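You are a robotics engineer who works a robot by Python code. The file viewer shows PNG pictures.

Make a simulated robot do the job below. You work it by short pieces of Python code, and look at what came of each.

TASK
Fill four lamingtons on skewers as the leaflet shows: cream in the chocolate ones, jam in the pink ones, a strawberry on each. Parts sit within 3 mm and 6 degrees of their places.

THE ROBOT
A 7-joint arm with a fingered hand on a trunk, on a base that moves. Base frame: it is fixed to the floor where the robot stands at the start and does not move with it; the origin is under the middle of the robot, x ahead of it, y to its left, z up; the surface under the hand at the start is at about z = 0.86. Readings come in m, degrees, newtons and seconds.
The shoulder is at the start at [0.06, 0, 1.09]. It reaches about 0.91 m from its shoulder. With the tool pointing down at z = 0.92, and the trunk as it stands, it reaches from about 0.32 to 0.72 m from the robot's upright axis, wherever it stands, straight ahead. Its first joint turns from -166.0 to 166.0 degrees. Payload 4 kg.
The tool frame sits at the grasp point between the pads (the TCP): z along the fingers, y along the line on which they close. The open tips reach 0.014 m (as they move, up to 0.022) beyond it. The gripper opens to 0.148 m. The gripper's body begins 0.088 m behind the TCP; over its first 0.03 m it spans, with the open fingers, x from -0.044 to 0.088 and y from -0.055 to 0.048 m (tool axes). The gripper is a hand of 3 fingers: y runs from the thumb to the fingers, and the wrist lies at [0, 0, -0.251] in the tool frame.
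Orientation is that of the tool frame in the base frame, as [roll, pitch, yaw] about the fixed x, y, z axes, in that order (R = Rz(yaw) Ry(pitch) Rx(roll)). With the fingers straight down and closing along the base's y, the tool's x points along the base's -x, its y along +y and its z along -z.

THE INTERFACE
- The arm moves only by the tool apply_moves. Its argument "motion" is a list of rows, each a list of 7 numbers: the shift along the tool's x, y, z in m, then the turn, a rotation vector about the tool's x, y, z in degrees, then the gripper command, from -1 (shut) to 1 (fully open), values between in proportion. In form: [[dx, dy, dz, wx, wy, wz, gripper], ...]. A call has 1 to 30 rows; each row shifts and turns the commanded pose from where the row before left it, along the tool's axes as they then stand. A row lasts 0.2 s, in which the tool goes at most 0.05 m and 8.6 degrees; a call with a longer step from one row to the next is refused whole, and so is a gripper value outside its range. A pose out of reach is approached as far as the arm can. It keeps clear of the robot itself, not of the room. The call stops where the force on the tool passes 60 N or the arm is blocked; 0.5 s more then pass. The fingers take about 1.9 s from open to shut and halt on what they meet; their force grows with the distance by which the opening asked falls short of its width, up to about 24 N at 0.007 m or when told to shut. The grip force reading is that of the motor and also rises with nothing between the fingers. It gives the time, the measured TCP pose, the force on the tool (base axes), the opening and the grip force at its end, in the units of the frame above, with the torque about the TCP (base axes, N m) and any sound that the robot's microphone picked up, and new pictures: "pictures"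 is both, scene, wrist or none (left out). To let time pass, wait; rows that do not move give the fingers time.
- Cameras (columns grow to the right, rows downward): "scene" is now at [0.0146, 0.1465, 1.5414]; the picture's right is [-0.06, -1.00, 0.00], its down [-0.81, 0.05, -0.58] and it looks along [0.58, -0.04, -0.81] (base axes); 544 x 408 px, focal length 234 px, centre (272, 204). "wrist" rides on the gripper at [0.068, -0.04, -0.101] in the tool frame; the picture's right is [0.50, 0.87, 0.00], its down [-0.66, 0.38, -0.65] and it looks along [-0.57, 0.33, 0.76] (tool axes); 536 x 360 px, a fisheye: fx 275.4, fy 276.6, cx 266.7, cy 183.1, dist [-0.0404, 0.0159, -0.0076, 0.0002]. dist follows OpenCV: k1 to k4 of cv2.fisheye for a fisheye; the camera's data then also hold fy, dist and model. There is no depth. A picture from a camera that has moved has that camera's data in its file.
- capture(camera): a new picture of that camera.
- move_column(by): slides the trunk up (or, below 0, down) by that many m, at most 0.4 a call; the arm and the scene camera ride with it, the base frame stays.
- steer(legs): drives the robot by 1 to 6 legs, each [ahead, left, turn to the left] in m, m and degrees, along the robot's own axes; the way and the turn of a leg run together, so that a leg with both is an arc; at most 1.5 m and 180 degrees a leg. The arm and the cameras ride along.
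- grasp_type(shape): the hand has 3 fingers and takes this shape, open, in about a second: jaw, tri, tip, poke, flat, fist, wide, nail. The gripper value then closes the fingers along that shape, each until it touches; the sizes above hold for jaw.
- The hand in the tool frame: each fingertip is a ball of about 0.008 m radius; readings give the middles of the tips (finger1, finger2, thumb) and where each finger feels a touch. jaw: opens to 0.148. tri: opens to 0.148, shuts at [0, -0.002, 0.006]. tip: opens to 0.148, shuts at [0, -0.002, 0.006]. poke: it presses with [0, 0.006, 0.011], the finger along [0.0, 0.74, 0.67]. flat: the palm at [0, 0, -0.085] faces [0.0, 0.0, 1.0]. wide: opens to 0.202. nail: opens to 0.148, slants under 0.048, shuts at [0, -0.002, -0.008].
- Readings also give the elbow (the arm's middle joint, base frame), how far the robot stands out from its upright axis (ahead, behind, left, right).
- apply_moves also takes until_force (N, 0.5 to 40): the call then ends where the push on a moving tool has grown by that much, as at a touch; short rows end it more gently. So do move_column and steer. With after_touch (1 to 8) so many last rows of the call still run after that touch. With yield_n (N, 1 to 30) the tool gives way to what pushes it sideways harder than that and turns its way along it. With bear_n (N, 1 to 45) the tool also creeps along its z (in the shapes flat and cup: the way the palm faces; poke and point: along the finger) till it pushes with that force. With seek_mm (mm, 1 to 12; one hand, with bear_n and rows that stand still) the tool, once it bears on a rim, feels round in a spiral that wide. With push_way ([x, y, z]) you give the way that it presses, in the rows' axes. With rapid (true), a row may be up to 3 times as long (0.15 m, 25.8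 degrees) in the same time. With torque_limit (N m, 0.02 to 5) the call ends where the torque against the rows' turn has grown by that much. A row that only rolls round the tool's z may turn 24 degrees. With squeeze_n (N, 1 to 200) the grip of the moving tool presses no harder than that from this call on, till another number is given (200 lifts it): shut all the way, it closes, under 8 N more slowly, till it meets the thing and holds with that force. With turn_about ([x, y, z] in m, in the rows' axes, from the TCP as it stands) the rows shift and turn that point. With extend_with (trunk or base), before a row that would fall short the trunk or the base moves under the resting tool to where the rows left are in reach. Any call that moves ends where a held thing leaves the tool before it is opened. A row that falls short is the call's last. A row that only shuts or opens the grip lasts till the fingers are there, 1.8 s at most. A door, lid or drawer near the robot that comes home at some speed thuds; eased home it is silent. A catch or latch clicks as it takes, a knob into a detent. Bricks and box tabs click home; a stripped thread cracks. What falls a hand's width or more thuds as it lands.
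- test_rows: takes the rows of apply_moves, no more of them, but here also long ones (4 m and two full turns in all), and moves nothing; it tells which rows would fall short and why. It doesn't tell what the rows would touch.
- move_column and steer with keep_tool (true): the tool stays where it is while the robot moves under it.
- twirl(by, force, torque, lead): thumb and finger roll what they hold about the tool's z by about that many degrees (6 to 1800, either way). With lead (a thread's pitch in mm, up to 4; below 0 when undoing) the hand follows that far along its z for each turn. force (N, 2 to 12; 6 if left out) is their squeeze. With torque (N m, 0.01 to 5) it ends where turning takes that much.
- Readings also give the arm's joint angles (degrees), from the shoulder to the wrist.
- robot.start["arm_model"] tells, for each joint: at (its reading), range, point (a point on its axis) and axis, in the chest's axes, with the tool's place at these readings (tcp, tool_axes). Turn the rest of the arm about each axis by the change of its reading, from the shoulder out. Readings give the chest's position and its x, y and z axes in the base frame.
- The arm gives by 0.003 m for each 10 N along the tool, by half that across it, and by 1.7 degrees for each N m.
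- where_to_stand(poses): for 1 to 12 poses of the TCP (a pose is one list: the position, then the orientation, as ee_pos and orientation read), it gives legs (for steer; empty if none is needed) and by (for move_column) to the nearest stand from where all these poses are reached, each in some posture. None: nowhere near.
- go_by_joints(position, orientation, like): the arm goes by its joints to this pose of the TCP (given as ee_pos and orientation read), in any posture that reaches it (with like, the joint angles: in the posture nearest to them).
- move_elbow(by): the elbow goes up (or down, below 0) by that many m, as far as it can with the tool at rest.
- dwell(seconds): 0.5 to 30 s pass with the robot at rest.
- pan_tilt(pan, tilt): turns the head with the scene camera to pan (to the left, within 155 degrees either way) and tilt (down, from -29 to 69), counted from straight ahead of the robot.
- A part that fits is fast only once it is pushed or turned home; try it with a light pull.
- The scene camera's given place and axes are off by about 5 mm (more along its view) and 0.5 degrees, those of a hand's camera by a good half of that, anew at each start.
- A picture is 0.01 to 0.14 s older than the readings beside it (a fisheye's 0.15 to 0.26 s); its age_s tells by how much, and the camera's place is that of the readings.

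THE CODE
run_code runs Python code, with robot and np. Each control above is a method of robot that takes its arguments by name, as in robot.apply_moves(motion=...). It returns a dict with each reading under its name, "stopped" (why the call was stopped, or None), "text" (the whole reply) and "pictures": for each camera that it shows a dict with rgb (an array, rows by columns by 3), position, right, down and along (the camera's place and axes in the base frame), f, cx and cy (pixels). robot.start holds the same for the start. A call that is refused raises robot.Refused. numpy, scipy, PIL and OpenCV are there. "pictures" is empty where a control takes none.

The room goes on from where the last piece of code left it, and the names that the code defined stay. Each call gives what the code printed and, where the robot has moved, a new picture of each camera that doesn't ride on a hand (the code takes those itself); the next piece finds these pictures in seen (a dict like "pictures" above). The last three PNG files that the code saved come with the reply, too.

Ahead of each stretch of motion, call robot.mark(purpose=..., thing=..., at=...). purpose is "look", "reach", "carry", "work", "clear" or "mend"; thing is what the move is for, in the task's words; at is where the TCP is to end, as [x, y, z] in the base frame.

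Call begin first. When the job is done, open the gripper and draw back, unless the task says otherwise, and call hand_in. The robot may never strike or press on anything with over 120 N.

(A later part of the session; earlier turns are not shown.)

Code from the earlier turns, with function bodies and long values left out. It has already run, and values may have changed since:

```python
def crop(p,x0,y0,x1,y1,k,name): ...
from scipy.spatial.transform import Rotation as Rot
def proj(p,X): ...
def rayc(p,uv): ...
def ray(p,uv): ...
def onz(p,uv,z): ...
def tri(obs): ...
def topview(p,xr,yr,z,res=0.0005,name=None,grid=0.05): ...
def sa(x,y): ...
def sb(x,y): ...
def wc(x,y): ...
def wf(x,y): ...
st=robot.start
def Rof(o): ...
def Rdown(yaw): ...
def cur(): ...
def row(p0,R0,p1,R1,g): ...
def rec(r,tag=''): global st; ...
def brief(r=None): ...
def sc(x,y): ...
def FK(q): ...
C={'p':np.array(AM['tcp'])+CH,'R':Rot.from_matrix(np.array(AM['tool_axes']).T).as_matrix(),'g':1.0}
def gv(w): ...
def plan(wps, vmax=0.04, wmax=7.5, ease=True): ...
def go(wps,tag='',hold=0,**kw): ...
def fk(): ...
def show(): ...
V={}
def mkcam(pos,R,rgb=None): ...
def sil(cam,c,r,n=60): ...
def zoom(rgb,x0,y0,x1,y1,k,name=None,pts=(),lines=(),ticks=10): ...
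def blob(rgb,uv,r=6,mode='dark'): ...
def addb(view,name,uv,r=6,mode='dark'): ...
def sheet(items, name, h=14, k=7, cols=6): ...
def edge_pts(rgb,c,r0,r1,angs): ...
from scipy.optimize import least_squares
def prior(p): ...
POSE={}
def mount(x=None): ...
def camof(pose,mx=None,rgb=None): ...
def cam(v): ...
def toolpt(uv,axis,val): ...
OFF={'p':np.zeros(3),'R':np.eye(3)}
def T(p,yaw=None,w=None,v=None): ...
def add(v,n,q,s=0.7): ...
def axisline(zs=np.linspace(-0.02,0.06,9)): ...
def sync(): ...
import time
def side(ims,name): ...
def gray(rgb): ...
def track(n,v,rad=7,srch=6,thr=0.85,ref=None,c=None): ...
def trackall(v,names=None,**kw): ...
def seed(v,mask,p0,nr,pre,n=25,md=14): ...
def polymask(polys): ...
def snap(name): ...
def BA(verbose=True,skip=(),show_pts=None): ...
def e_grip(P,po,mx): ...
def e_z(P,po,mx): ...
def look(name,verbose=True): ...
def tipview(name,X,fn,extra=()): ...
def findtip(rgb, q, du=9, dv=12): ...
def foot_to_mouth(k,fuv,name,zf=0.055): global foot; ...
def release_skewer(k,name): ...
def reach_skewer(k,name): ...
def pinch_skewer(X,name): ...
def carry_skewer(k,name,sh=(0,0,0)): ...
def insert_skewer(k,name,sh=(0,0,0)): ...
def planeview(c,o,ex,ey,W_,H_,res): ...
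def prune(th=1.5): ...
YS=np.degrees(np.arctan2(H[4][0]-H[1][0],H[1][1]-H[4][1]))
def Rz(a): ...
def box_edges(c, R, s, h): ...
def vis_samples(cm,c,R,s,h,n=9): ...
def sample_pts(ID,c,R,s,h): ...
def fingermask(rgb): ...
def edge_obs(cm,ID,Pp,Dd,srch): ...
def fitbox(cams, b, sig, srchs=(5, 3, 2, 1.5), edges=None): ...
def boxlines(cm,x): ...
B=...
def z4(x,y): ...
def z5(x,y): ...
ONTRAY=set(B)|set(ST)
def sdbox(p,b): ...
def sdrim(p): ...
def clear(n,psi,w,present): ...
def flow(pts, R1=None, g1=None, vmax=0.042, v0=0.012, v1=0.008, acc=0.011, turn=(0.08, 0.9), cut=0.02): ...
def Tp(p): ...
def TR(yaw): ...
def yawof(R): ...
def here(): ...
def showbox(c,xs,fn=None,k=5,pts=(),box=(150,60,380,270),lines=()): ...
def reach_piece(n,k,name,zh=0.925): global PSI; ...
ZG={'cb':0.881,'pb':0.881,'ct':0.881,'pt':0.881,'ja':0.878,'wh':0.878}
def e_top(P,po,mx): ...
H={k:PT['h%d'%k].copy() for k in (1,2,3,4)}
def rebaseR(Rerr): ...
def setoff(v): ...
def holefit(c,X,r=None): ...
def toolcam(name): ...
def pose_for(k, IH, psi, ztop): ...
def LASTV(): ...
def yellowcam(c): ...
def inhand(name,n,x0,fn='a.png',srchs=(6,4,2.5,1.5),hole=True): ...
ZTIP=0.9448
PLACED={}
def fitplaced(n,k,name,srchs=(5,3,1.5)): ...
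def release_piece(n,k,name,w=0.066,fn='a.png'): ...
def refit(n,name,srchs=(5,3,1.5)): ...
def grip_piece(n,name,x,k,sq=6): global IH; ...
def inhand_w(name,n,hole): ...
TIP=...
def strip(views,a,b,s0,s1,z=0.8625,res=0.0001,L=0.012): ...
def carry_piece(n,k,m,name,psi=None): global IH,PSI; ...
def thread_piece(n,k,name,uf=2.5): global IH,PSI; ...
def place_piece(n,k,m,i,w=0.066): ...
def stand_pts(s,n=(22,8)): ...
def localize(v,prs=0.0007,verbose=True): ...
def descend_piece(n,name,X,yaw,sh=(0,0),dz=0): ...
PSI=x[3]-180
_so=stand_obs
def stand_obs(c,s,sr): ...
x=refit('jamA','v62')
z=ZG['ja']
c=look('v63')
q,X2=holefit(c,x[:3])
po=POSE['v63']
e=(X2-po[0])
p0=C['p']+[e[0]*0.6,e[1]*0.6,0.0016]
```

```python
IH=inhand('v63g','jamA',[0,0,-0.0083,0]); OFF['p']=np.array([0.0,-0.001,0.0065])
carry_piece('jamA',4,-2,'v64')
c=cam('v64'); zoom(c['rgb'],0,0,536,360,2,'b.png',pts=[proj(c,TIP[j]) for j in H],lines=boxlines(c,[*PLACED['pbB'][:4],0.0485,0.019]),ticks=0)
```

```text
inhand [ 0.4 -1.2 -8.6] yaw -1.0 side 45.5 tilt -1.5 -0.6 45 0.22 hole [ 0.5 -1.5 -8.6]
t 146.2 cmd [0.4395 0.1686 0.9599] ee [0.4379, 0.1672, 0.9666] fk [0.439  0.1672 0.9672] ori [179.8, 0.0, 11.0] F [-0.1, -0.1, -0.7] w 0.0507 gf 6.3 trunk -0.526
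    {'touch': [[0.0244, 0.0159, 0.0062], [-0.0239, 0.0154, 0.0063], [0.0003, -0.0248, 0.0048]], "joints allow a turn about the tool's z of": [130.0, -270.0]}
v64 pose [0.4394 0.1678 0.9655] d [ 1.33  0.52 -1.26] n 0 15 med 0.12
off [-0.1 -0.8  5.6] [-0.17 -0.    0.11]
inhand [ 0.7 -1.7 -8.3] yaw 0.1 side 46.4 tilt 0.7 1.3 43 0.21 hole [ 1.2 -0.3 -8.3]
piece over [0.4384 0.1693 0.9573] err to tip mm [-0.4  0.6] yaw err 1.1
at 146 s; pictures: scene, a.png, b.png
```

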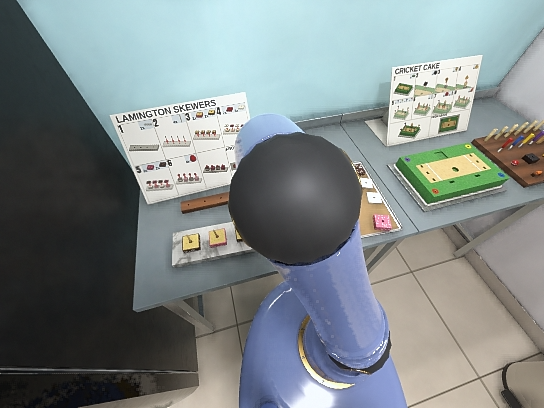

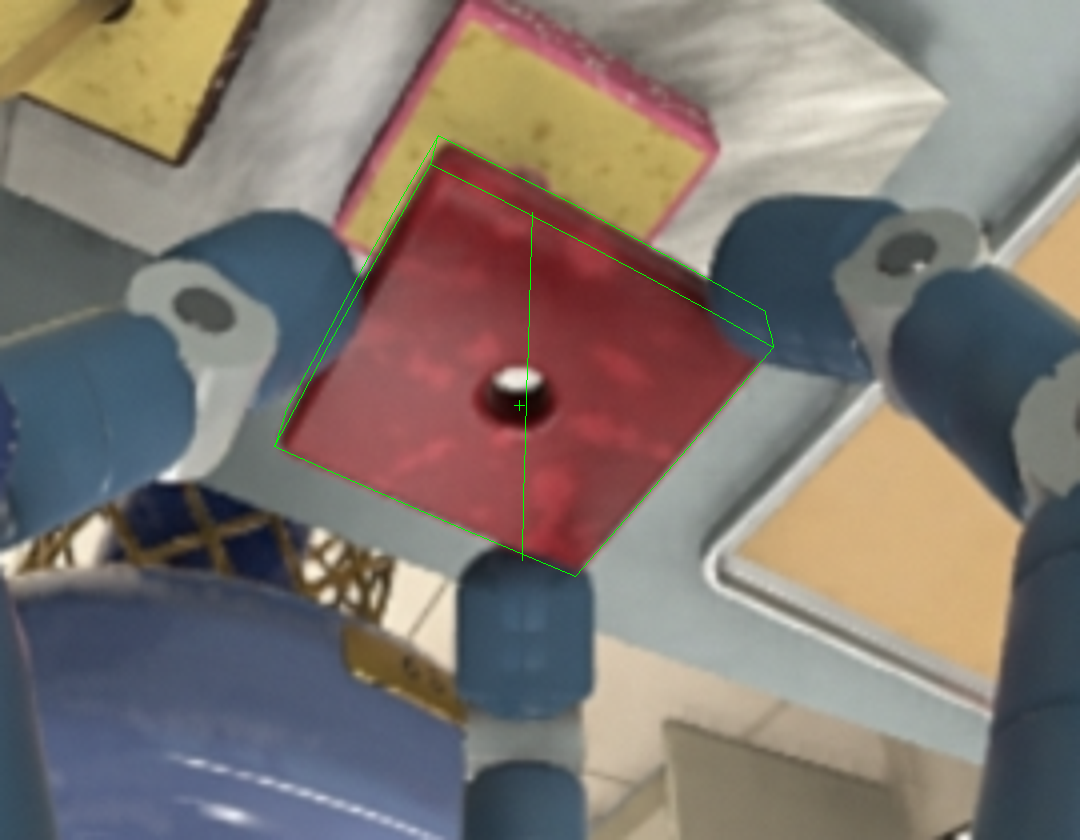

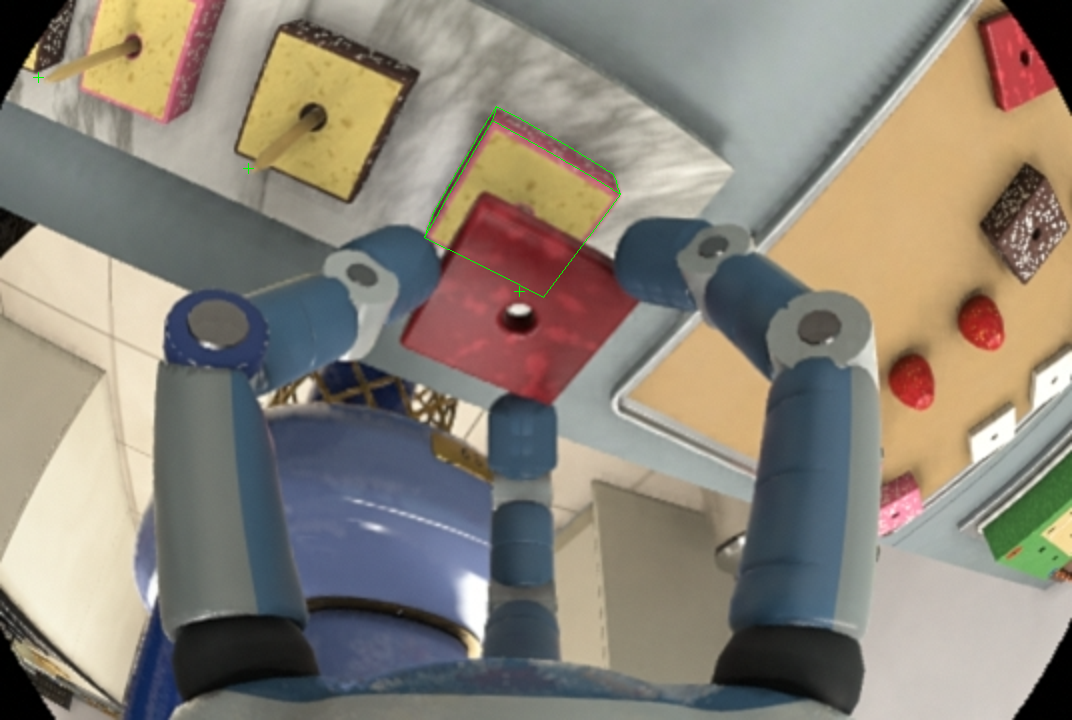

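```python
IH[:4]=[0.0006,-0.0012,-0.0084,-0.6]
ok=thread_piece('jamA',4,'v65'); print(ok)
c=cam('v65'); zoom(c['rgb'],130,60,400,290,4,'a.png',pts=[proj(c,[*H[4][:2],ZTIP]),proj(c,[*H[4][:2],0.9073])],ticks=10)
```

```text
t 149.5 cmd [0.4386 0.1684 0.9041] ee [0.4377, 0.1676, 0.9149] fk [0.4385 0.1667 0.9154] ori [179.8, 0.0, 11.0] F [-0.4, -1.0, 2.1] w 0.0512 gf 5.9 trunk -0.525
    {'stopped': "stopped in row 14: the force on the tool changed by as much as was asked; the commanded pose now lies on the row's line, as far along as the tool got", 'touch': [[0.0242, 0.0162, 0.0057], [-0.0229, 0.0166, 0.0054], [0.0003, -0.0248, 0.0049]], "joints allow a turn about the tool's z of": [130.0, -330.0], 'stopped in row 14': "the force on the tool changed by as much as was asked; the commanded pose now lies on the row's line, as far along as the tool got"}
v65 pose [0.4384 0.167  0.9146] d [ 0.53 -0.08 -0.31] n 0 14 med 0.07
off [-0.2 -1.4  5.7] [-0.22 -0.07  0.17]
inhand [ 0.6 -0.2 -8.4] yaw -0.3 side 45.9 tilt -2.4 -0.0 39 0.18 hole [ 0.6 -0.2 -8.4]
piece top at [0.4378 0.1671 0.9063] want z 0.9073 err mm [ 0.  -1.6] yaw err 0.8
True
at 150 s; pictures: scene, b.png, a.png
```

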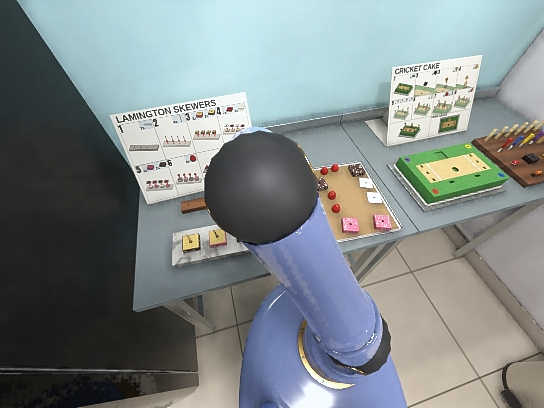

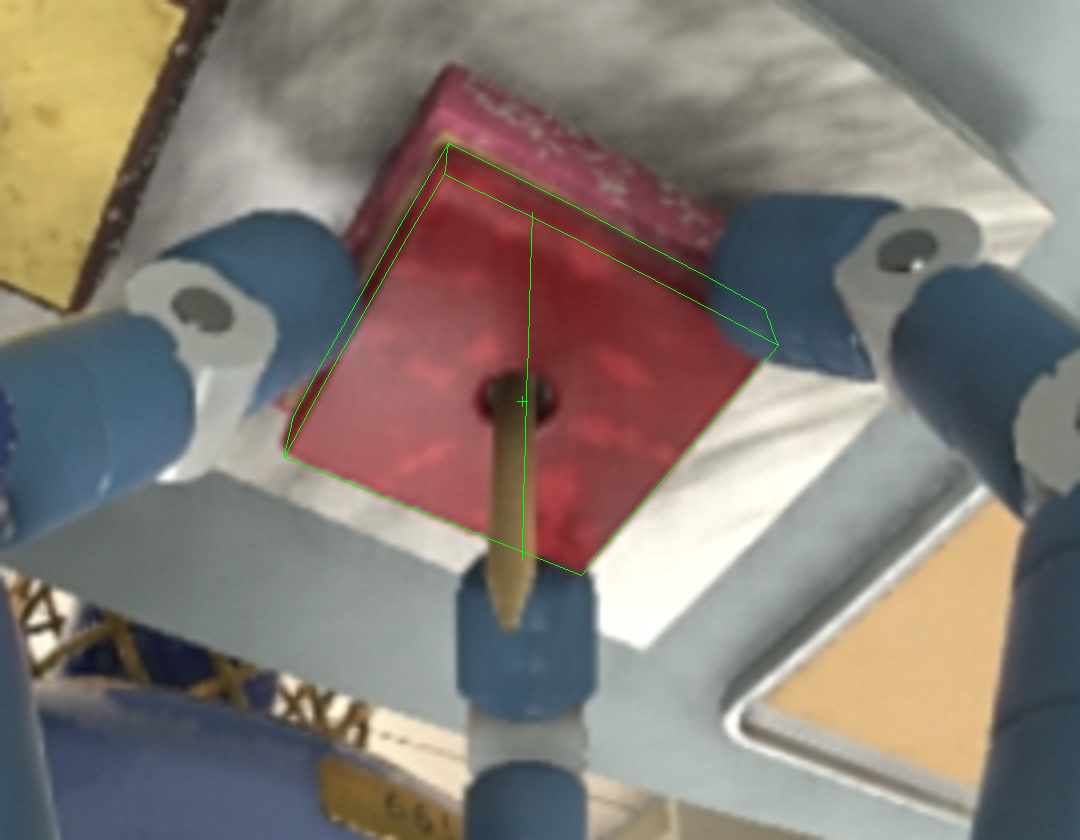

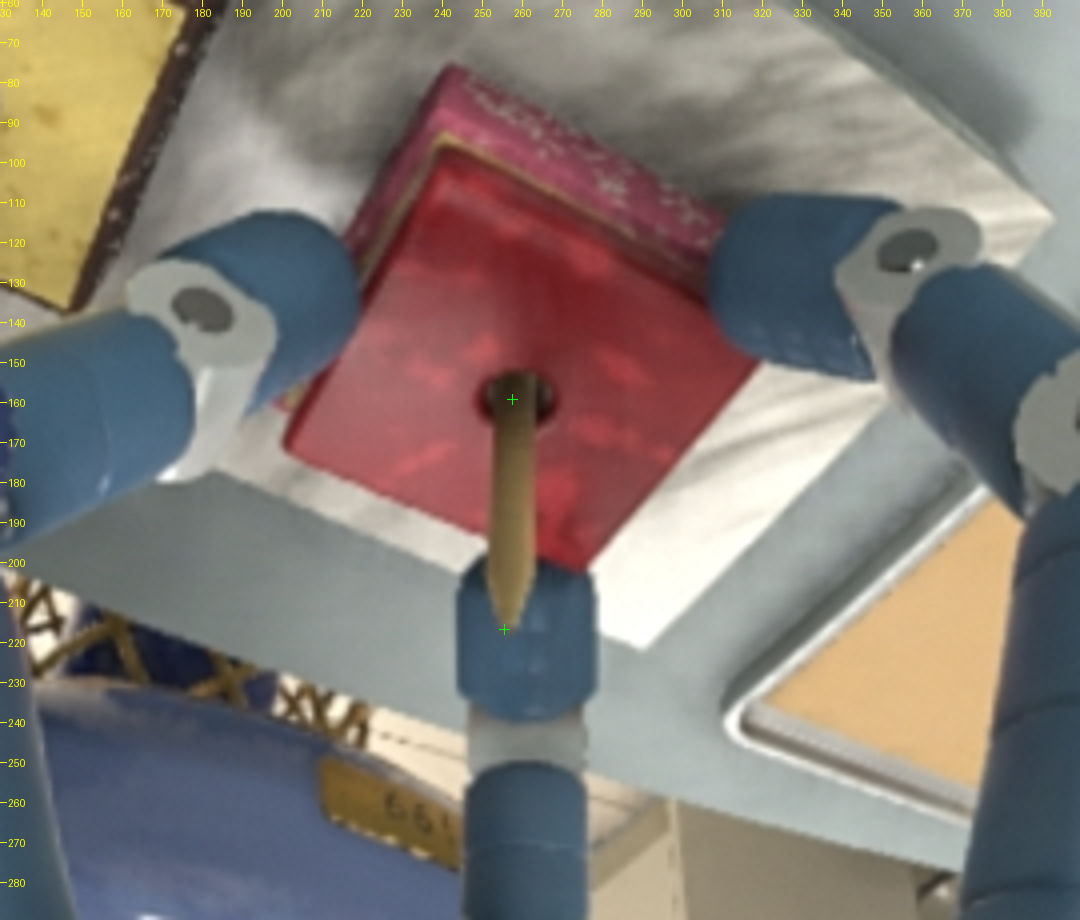

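```python
release_piece('jamA',4,'v66',0.064,fn='b.png'); TIP[4]=onz(cam('v65'),(256.8,216.3),ZTIP); print('tip4',TIP[4]-H[4])
c=cam('v66'); zoom(c['rgb'],0,0,330,200,4,'c.png',pts=[proj(c,[*H[j][:2],ZTIP]) for j in H],ticks=10)
for n in ['whA','whB']:
    for k in (-6,-5,-4,-3): print(n,k,clear(n,B[n][3]+30*k,0.064,ONTRAY))
ZG.update({'ja':0.8803,'wh':0.8803}); 
for n in ['jamB','whA','whB']: B[n][2]=0.8712
x=reach_piece('whA',-6,'v67')
```

```text
t 152.0 cmd [0.4386 0.1684 0.9663] ee [0.4366, 0.1653, 0.974] fk [0.4381 0.1659 0.9736] ori [179.8, -0.1, 11.0] F [0.6, -0.5, -0.6] w 0.0642 gf 0.1 trunk -0.525
    {"joints allow a turn about the tool's z of": [130.0, -270.0]}
v66 pose [0.4381 0.1672 0.9721] d [ 0.59  1.2  -1.46] n 0 21 med 0.06
off [-0.5 -1.2  5.8] [-0.17 -0.15  0.21]
PLACED jamA 4 err mm [ 0.1 -0.9] z 0.9068 yaw err 1.1 side 45.4 36 0.13
tip4 [ 0.0006 -0.0002  0.0645]
whA -6 ((np.float64(0.010222475414182709), 'whB'), array([-1., 18., 69.]))
whA -5 ((np.float64(-0.008873861249433892), 'whB'), array([18., -1., 69.]))
whA -4 ((np.float64(-0.0010595537854872269), 'whB'), array([ 40., -12.,  58.]))
whA -3 ((np.float64(0.015851529795964325), 'whB'), array([ 58., -12.,  40.]))
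whB -6 ((np.float64(-0.003153021316912393), 'whA'), array([-4., 22., 68.]))
whB -5 ((np.float64(-0.00892285750530256), 'ctB'), array([14.,  3., 70.]))
whB -4 ((np.float64(-0.012316166638829366), 'ctB'), array([ 35., -10.,  62.]))
whB -3 ((np.float64(-0.006530181030808196), 'whA'), array([ 55., -13.,  44.]))
t 155.2 cmd [ 0.5576 -0.2162  0.9192] ee [0.5561, -0.2187, 0.9247] fk [ 0.5567 -0.2192  0.9254] ori [179.9, 0.0, -6.3] F [0.5, -0.2, -0.3] w 0.0643 gf 0.2 trunk -0.525
    {"joints allow a turn about the tool's z of": [150.0, -280.0]}
v67 pose [ 0.5563 -0.219   0.9249] d [0. 0. 0.] n 0 0 med None
off [-1.4 -2.8  5.7] [-0.08  0.04  0.38]
whA fit [ 0.5565 -0.2169  0.8712 -6.6428  0.046   0.0001] 54 0.08 hole [ 0.5565 -0.2171  0.8712] shift mm [-0.6  0.5]
at 155 s; pictures: scene, b.png, c.png, a.png
```

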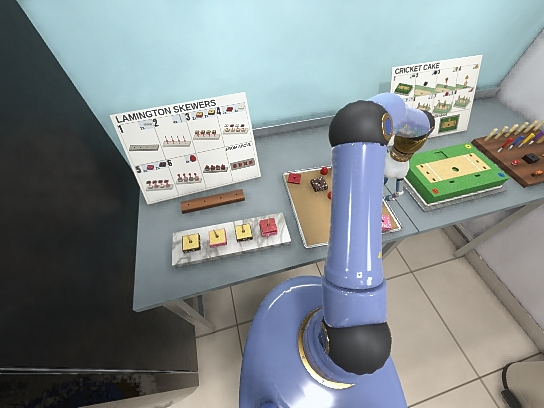

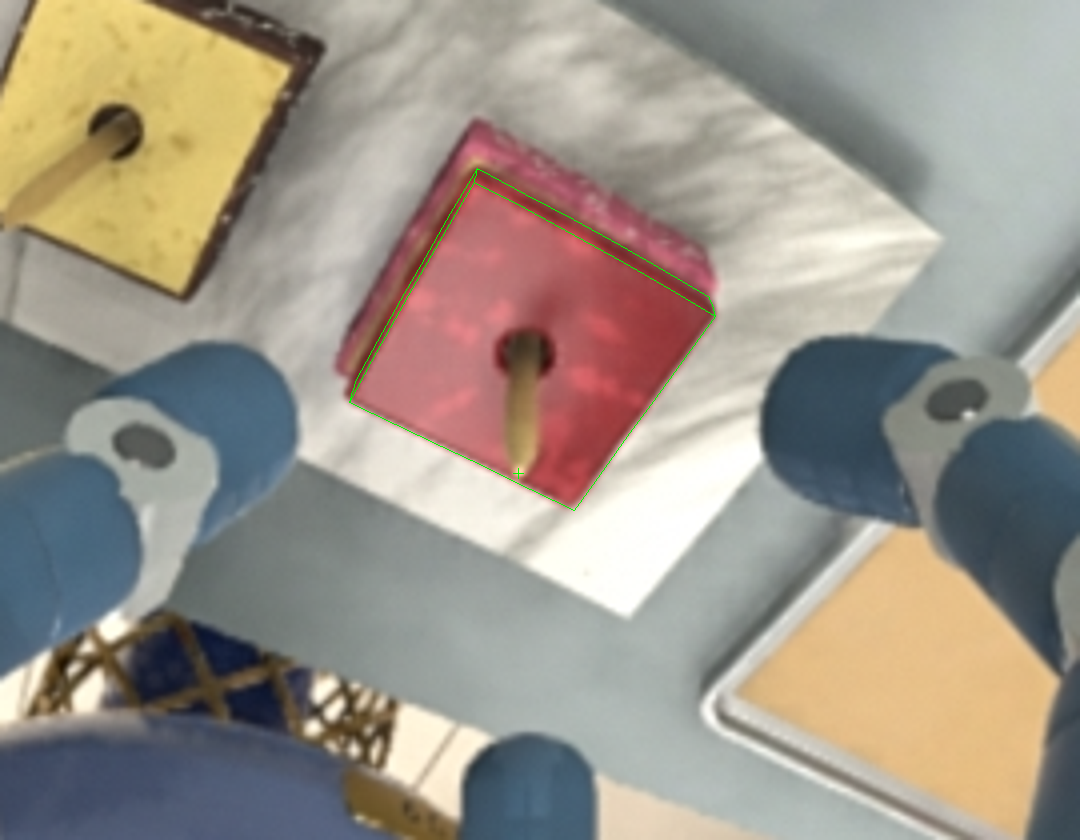

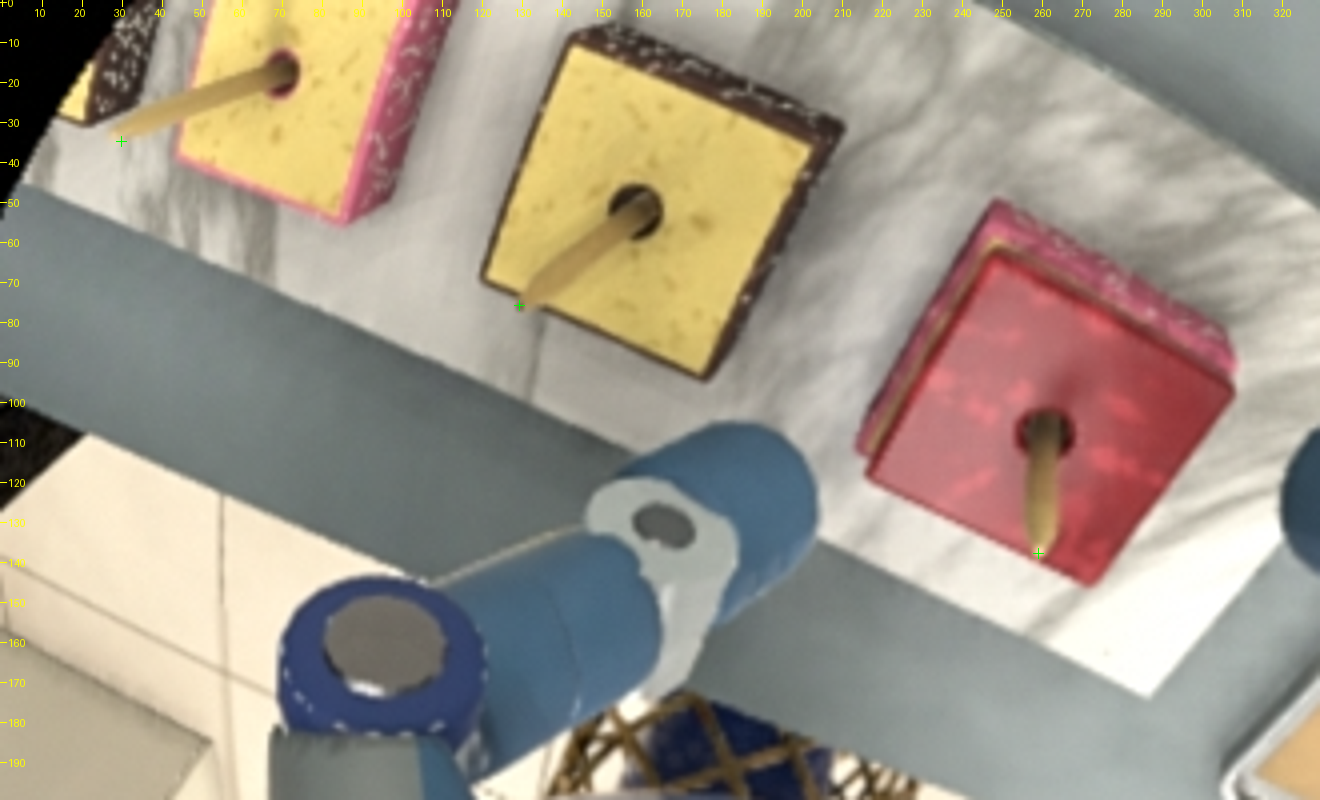

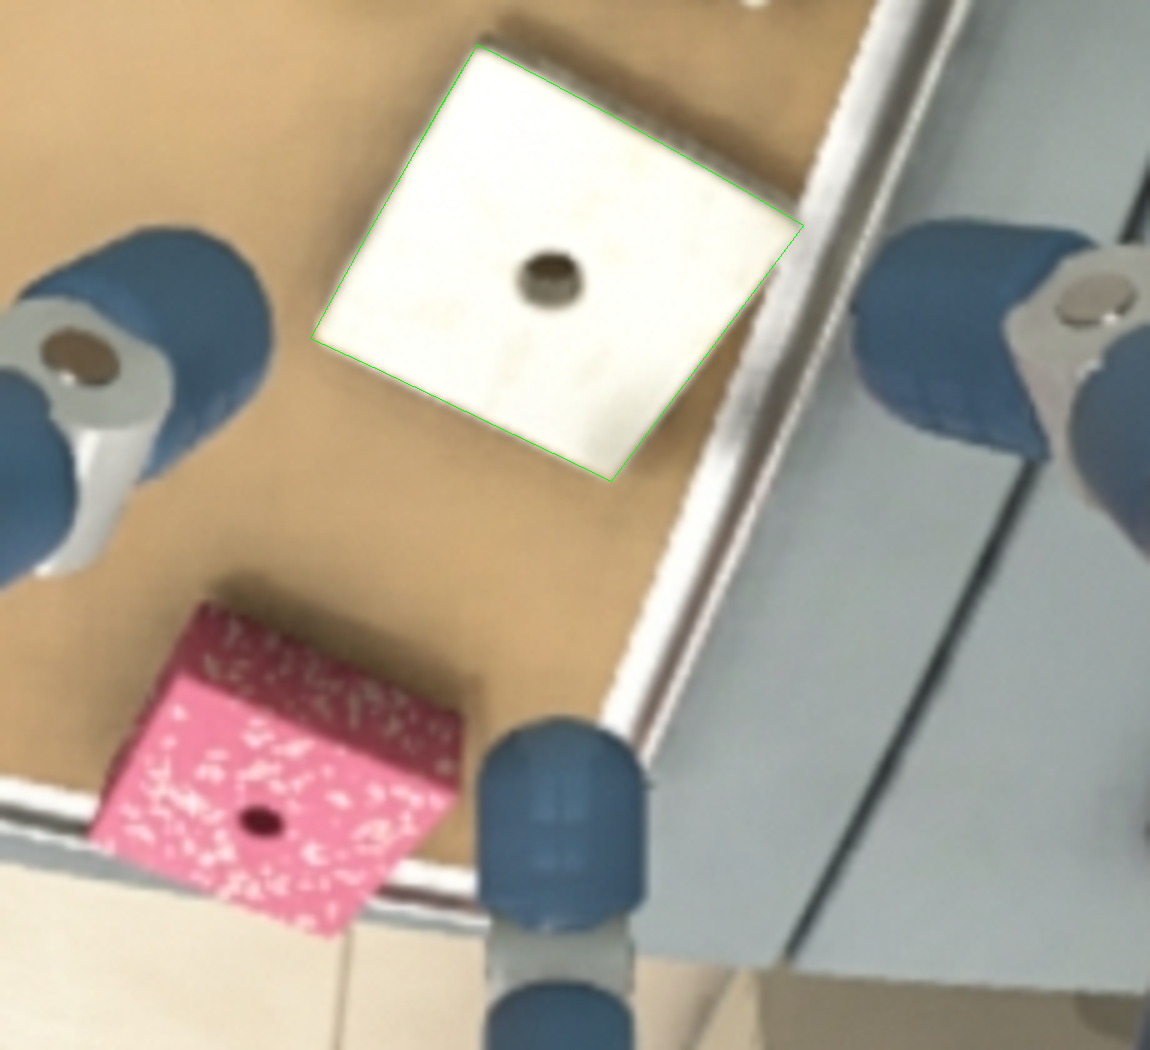

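```python
print('tip2',onz(cam('v66'),(27.7,33.8),ZTIP)-H[2],'tip3',onz(cam('v66'),(130.2,76.3),ZTIP)-H[3])
def inhand(name,n,x0,fn='a.png',srchs=(6,4,2.5,1.5),hole=True):
    c=toolcam(name); kind=n[:2]; X=np.array(x0[:3]); thin=kind in('ja','wh')
    if hole and not thin: q,X=holefit(c,X)
    if kind in('cb','pb'): b=[*X,x0[3],0.0457,0.019]; ed=(0,); cc=yellowcam(c)
    elif thin: b=[*X,x0[3],0.046,0.008]; ed=(0,) if kind=='wh' else (0,1); cc=c
    else: b=[*X,x0[3],0.049,0.019]; ed=(0,1,2); cc=c
    x,nn,e=fitbox([cc],b,[0.002,0.002,0.0005,5,0.0004,0.0001,1.5,1.5],srchs=srchs,edges=ed)
    q,X=holefit(c,x[:3]) if hole else (proj(c,x[:3]),x[:3]); print('inhand',np.round(x[:3]*1e3,1),'yaw %.1f side %.1f tilt %.1f %.1f'%(x[3],x[4]*1e3,x[6],x[7]),nn,round(e,2),'hole',np.round(X*1e3,1))
    showbox(c,[x],fn,k=4,box=(130,60,400,270),pts=[q,proj(c,x[:3])],lines=[axisline()]); return x
def grip_thin(n,name,x,sh=(0,0),dz=0):
    global IH
    x=x.copy(); x[4:6]=B[n][4:6]
    c,X2=descend_piece(n,name,x[:3],x[3],sh,dz); po=POSE[name]; e=X2-po[0]; e[:2]+=sh
    showbox(c,[np.r_[X2,x[3:6]]],'c.png',k=3,box=(100,50,420,300),pts=[proj(c,X2)],lines=[axisline()])
    if np.linalg.norm(e[:2])>0.0028 or st['stopped'] or abs(st['ft_force'][2])>5: return False
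    up=0.001 if 'touch' in st else (-0.0008 if po[0][2]>ZG[n[:2]]+dz+0.0012 else 0)
    pre=[(C['p']+[e[0]*0.6,e[1]*0.6,up],None,None)] if (up or np.linalg.norm(e[:2])>0.0015) else []
    p0=pre[0][0] if pre else C['p']
    go(pre+[(p0,None,gv(0.040))],hold=2,squeeze_n=6); print(st['fingertips'])
    snap(name+'g'); eh=Rdown(0)@po[1].T@(X2-po[0]); IH=inhand(name+'g',n,[eh[0]*0.5,eh[1]*0.5,0.8712-po[0][2]-up*0.7,0],srchs=(8,5,3,1.5)); return len([t for t in st.get('touch',[]) if t is not None])==3
print(grip_thin('whA','v68',x))
```

```text
tip2 [-0.0003  0.0023  0.0646] tip3 [ 0.0001 -0.0005  0.0642]
t 156.4 cmd [ 0.5579 -0.2142  0.8746] ee [0.5572, -0.2172, 0.8817] fk [ 0.5579 -0.2163  0.8829] ori [179.9, 0.0, -6.3] F [-0.2, 0.2, -0.2] w 0.0643 gf 0.0 trunk -0.525
    {"joints allow a turn about the tool's z of": [150.0, -280.0]}
v68 pose [ 0.5572 -0.2166  0.8821] d [0. 0. 0.] n 0 0 med None
off [-0.6 -2.4  7.5] [-0.06 -0.01  0.28]
hole [263.4092 157.6962] [ 0.5568 -0.218   0.8712] in tool [-0.0003  0.0014  0.0109]
t 157.7 cmd [ 0.5577 -0.215   0.8738] ee [0.5576, -0.2176, 0.8804] fk [ 0.5582 -0.2174  0.8821] ori [179.9, -0.1, -6.3] F [-0.2, -0.7, -0.2] w 0.0508 gf 5.8 trunk -0.525
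    {'mean force': [-0.13, -0.47, 0.07], 'touch': [[0.0237, 0.0146, 0.0071], [-0.0241, 0.0146, 0.0075], [0.0001, -0.0249, 0.0074]], "joints allow a turn about the tool's z of": [150.0, -280.0]}
[[0.0293, 0.0148, 0.0056], [-0.0291, 0.0144, 0.0042], [0.0001, -0.0311, 0.0048]]
inhand [  1.   -1.4 -10.1] yaw 0.4 side 46.5 tilt 0.4 -0.6 30 0.13 hole [  1.2  -1.4 -10.1]
True
at 158 s; pictures: scene, c.png, a.png
```

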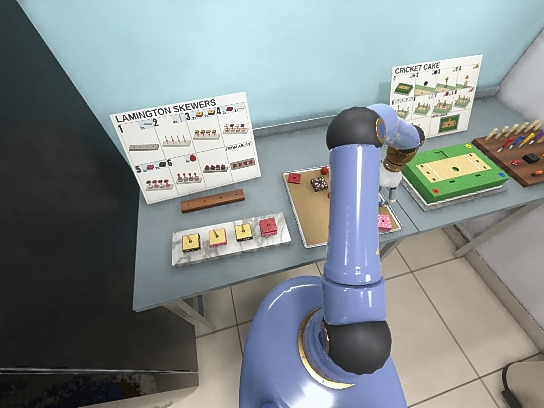

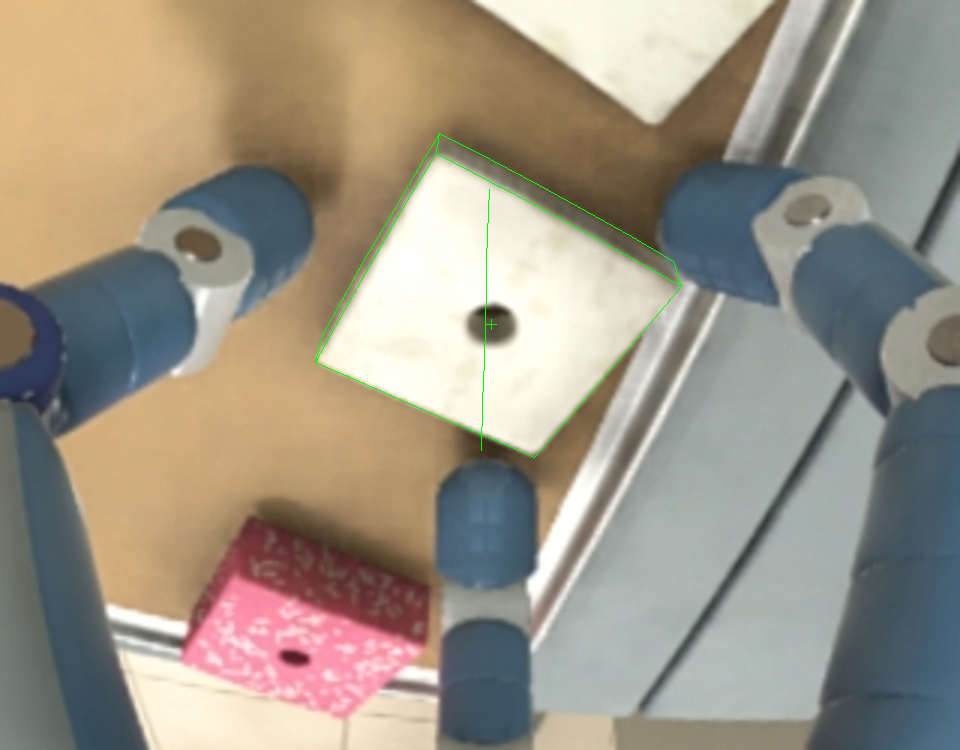

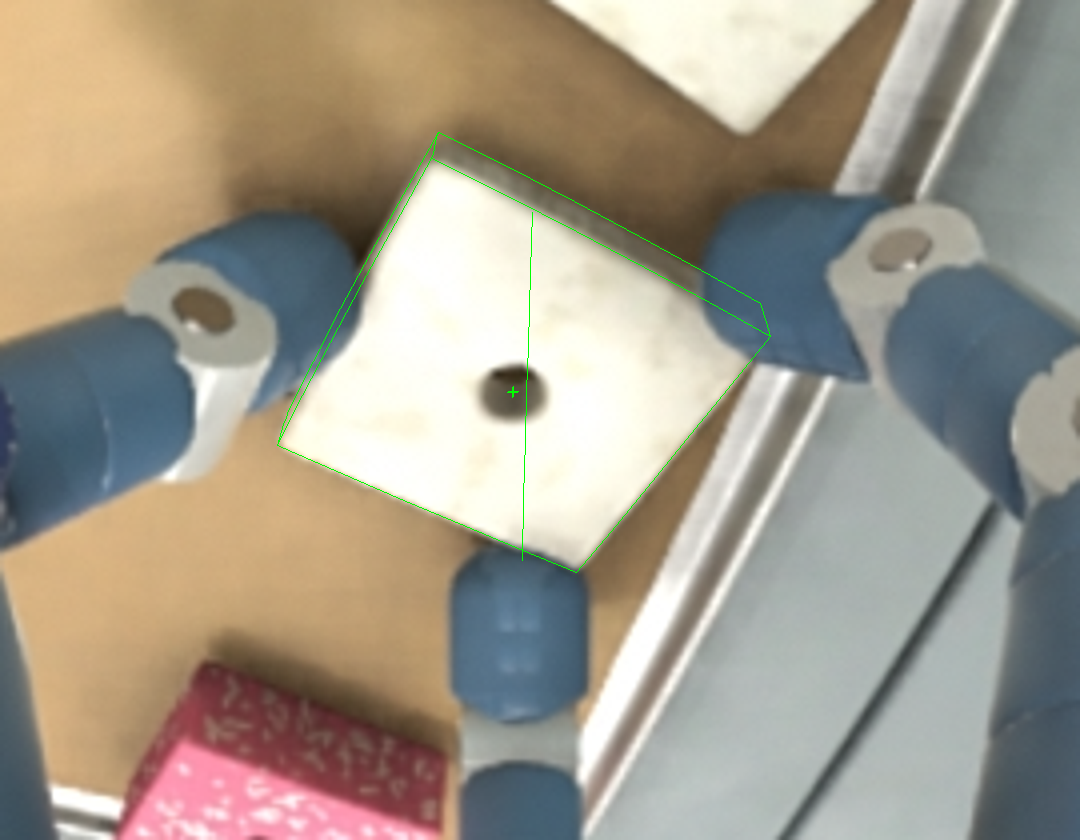

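```python
robot.mark(purpose='carry',thing='cream layer',at=[H[3][0],H[3][1],0.916])
p0=C['p'].copy(); r=go([(p0+[0,0,0.004],None,None),(p0+[0,0,0.012],None,None)],hold=1); print(st['fingertips'])
if r['stopped']: sync()
snap('v69'); IH=inhand('v69','whA',[0.0005,-0.0016,-0.0094,0.4])
```

```text
t 158.7 cmd [ 0.5577 -0.215   0.8858] ee [0.5575, -0.2172, 0.8936] fk [ 0.5579 -0.2164  0.8938] ori [179.9, -0.1, -6.3] F [-0.4, 0.1, 0.6] w 0.0502 gf 6.0 trunk -0.525
    {'touch': [[0.0242, 0.0162, 0.008], [-0.0241, 0.0145, 0.0066], [0.0, -0.0251, 0.0082]], "joints allow a turn about the tool's z of": [150.0, -280.0]}
[[0.0291, 0.0159, 0.0064], [-0.0291, 0.0144, 0.0042], [0.0001, -0.0311, 0.0048]]
inhand [ 0.2 -1.6 -9.4] yaw 0.6 side 46.0 tilt 0.2 -0.7 29 0.21 hole [ 0.5 -1.5 -9.4]
at 159 s; pictures: scene, a.png
```

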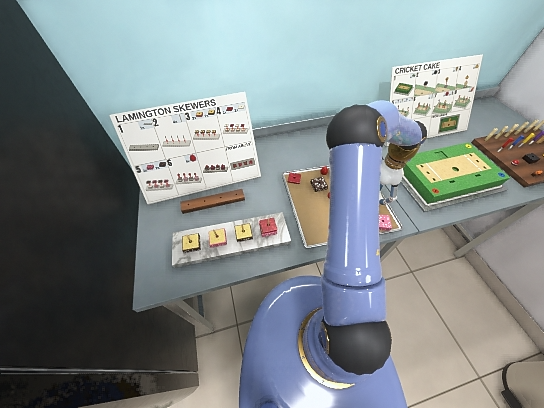

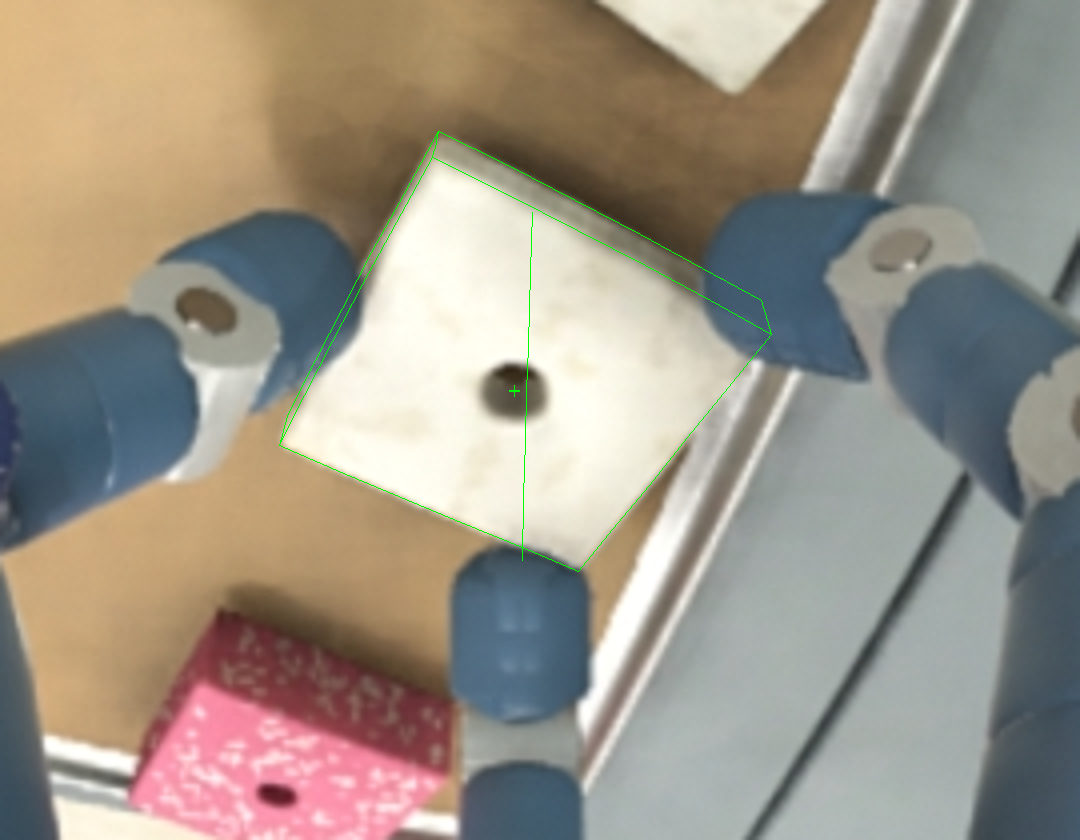

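```python
TIP[3][:2]=H[3][:2]+[0,-0.0003]; OFF['p']=np.array([-0.001,-0.001,0.006])
carry_piece('whA',3,-2,'v70')
```

```text
t 162.4 cmd [0.4255 0.2464 0.9612] ee [0.4359, 0.2095, 0.9819] fk [0.4365 0.2091 0.9825] ori [179.5, 0.1, 9.0] F [-0.6, 0.0, 0.4] w 0.0365 gf 6.0 trunk -0.525
    {'stopped': 'stopped in row 17: the held thing left the tool; the commanded pose is now the measured one', "joints allow a turn about the tool's z of": [120.0, -280.0], 'stopped in row 17': 'the held thing left the tool; the commanded pose is now the measured one'}
v70 pose [0.4376 0.2094 0.982 ] d [ 1.3  -0.31 -0.14] n 0 25 med 0.06
off [ 1.3  0.1 -0.3] [-0.06  0.   -0.02]
inhand [ 1.7 -1.1 -9.2] yaw 3.3 side 46.1 tilt 0.6 0.2 6 0.23 hole [ 5.4 -8.9 -9.2]
piece over [0.4357 0.2101 0.9727] err to tip mm [ 11.7 -36.9] yaw err 2.5
at 162 s; pictures: scene, a.png
```

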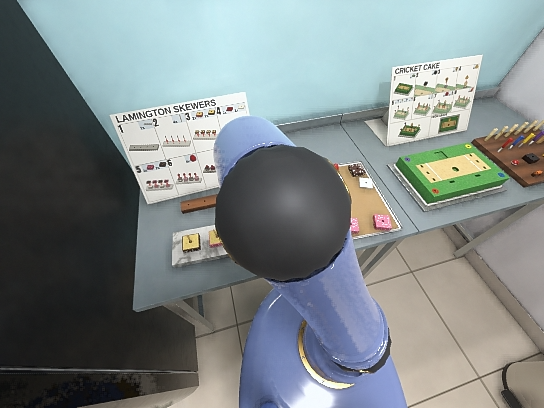

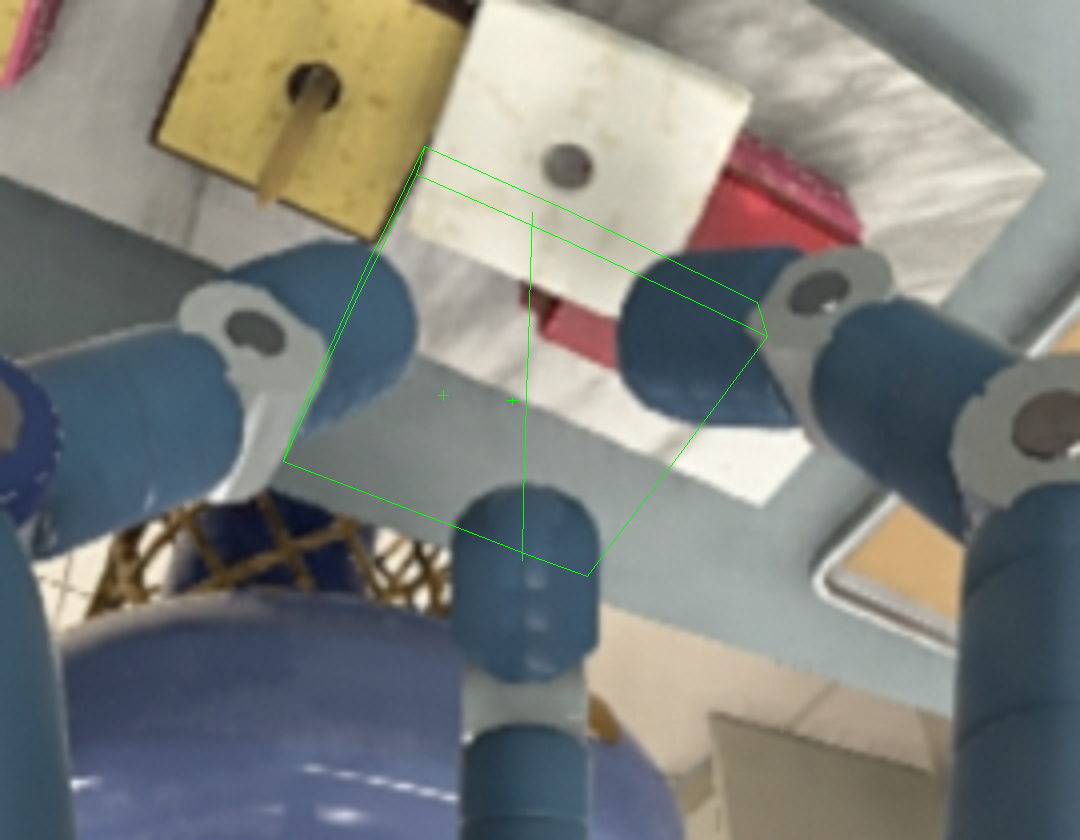

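```python
print(st['text']); time.sleep(1.5)
c=look('v71'); zoom(c['rgb'],150,0,400,200,5,'a.png',pts=[proj(c,[*H[j][:2],ZTIP]) for j in H],ticks=10); crop(V['v71'],0,0,536,360,2,'b.png')
```

```text
clock: 162.4
ee_pos: [0.4359, 0.2095, 0.9819]
orientation: [179.5, 0.1, 9.0]
ft_force: [-0.6, 0.0, 0.4]
ft_torque: [-0.01, -0.03, 0.03]
grip_width: 0.0365
gripper_force: 6.0
shape: jaw
fingertips: [[0.0172, 0.0101, 0.0035], [-0.0168, 0.01, 0.0031], [0.0004, -0.0225, 0.0037]]
joint angles: [-82.7, 21.1, -63.5, 119.1, 23.1, 53.6, 87.6]
elbow: [0.1583, 0.1637, 1.4018]
joints allow a turn about the tool's z of: [120.0, -280.0]
trunk travel left (down, up): [-0.525, 0.065]
robot x, y, heading: [0.0514, 0.0342, 0.1]
stands out: [0.474, 0.327, 0.329, 0.294]
chest position: [0.0483, 0.0353, 1.0894]
chest axes: [[1.0, 0.0001, 0.0002], [-0.0001, 1.0, -0.0006], [-0.0002, 0.0006, 1.0]]
head pan, tilt: [-3.4, 54.4]
stopped in row 17: the held thing left the tool; the commanded pose is now the measured one
v71 pose [0.4375 0.2094 0.982 ] d [ 1.27 -0.32 -0.13] n 0 24 med 0.06
off [ 1.3  0.1 -0.3] [-0.06  0.   -0.03]
at 162 s; pictures: a.png, b.png
```

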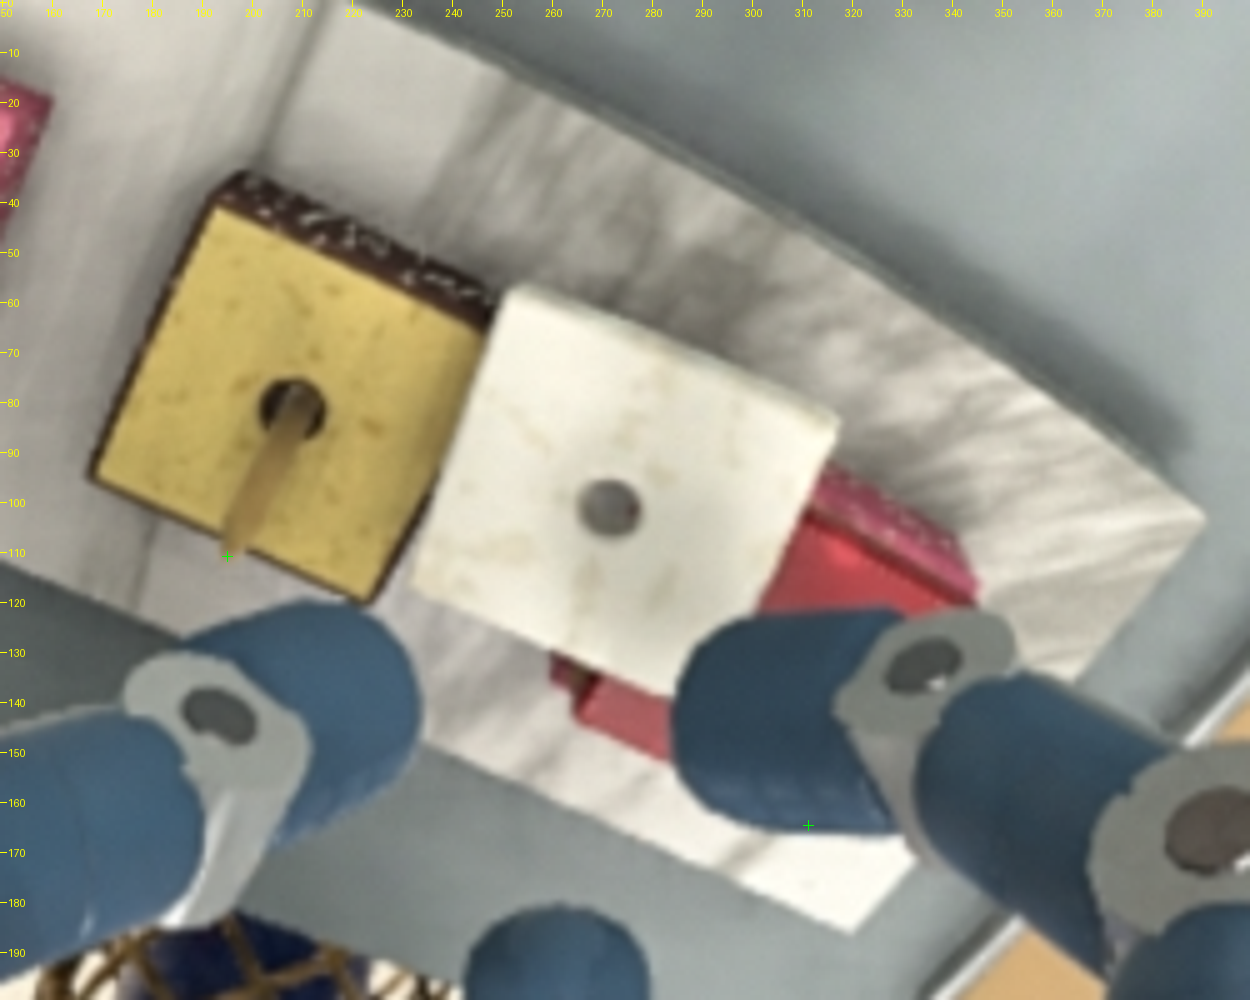

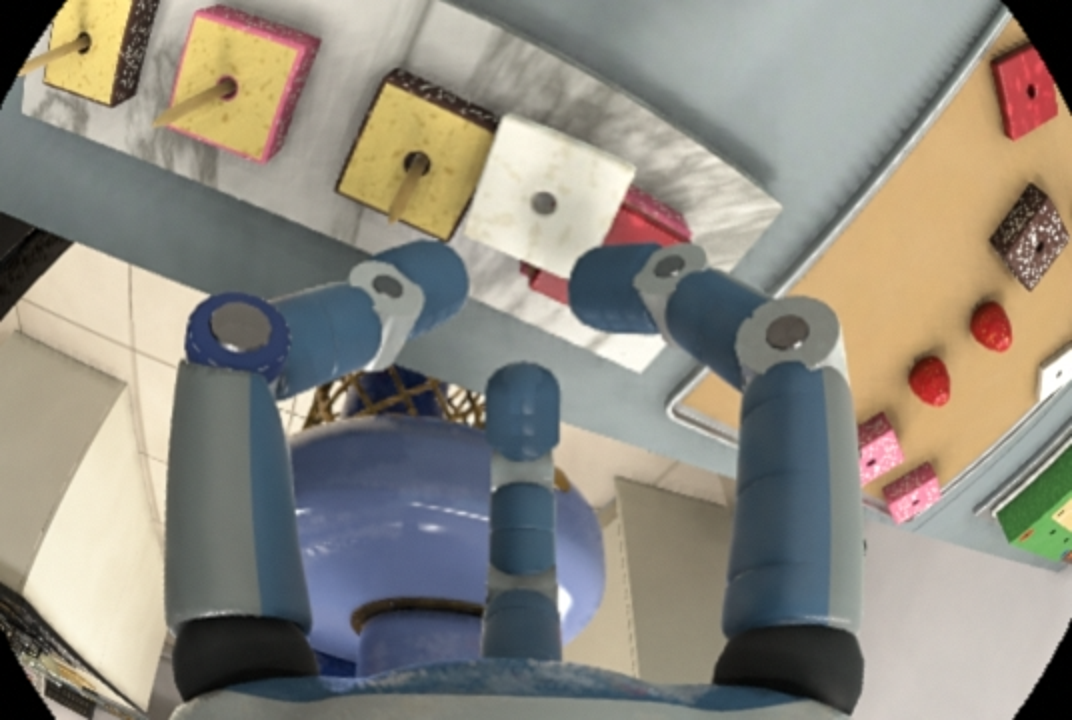

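```python
c=cam('v71'); uv=np.array([(250.3,58.5),(317,85.8),(230.8,117.3),(271.5,101)])
def Rb(x): return Rot.from_rotvec([x[6],x[7],0],degrees=True).as_matrix()@Rz(x[3])
loc=np.array([[1,1,0],[1,-1,0],[-1,1,0],[0,0,0]])*0.023
for t0 in [(0,0),(-25,0),(25,0),(0,25),(0,-25)]:
    f=lambda y:(proj(c,y[:3]+loc@Rb(np.r_[y[:4],0,0,y[4:]]).T)-uv).ravel()
    s=least_squares(f,[0.44,0.2,0.92,10,*t0],x_scale=[1e-3]*3+[1,1,1]); y=s.x; print(y,np.round(s.cost,2))
    if t0==(-25,0): y0=y
x,nn,e=fitbox([c],np.r_[y0[:4],0.046,0.008,y0[4:]],[0.003,0.003,0.004,5,0.0003,0.0001,10,10],srchs=(3,2,1.5),edges=(0,)); print(x,nn,e); FALL=x
RS=Rz(YS)
for a in [(1,1),(1,-1),(-1,-1),(-1,1)]:
    p=x[:3]+Rb(x)@np.array([a[0],a[1],0])*0.023; print(a,'top corner in stand frame from h4',np.round(RS.T@(p-H[4])*1e3,1),'bottom',np.round(RS.T@(p-Rb(x)[:,2]*0.008-H[4])*1e3,1))
L_=boxlines(c,x)+boxlines(c,np.r_[PLACED['jamA'][:4],0.046,0.008])+boxlines(c,np.r_[PLACED['pbB'][:4],0.0485,0.019])+boxlines(c,np.r_[PLACED['cbB'][:4],0.0485,0.019])
zoom(c['rgb'],150,10,380,190,5,'a.png',lines=L_+[proj(c,np.array([H[4],[*H[4][:2],ZTIP]]))],ticks=10)
```

```text
[  0.4448   0.2071   0.9142  19.9652 -10.7826  -4.5257] 0.12
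[  0.4448   0.2071   0.9142  19.9652 -10.7826  -4.5257] 0.12
[  0.4448   0.2071   0.9142  19.9652 -10.7826  -4.5257] 0.12
[  0.4502   0.2092   0.9237  15.2925 -17.1957  47.9177] 13.83
[  0.4448   0.2071   0.9142  19.9652 -10.7826  -4.5257] 0.12
[  0.4455   0.2076   0.9155  18.9268   0.046    0.008  -12.7767  -2.2404] 33 0.19062947517088613
(1, 1) top corner in stand frame from h4 [33.4 62.7 29.3] bottom [33.4 60.9 21.5]
(1, -1) top corner in stand frame from h4 [40.7 18.4 39.5] bottom [40.7 16.6 31.7]
(-1, -1) top corner in stand frame from h4 [-4.8 11.3 41.1] bottom [-4.8  9.5 33.3]
(-1, 1) top corner in stand frame from h4 [-12.   55.6  30.9] bottom [-12.   53.8  23.1]
at 162 s; pictures: a.png
```

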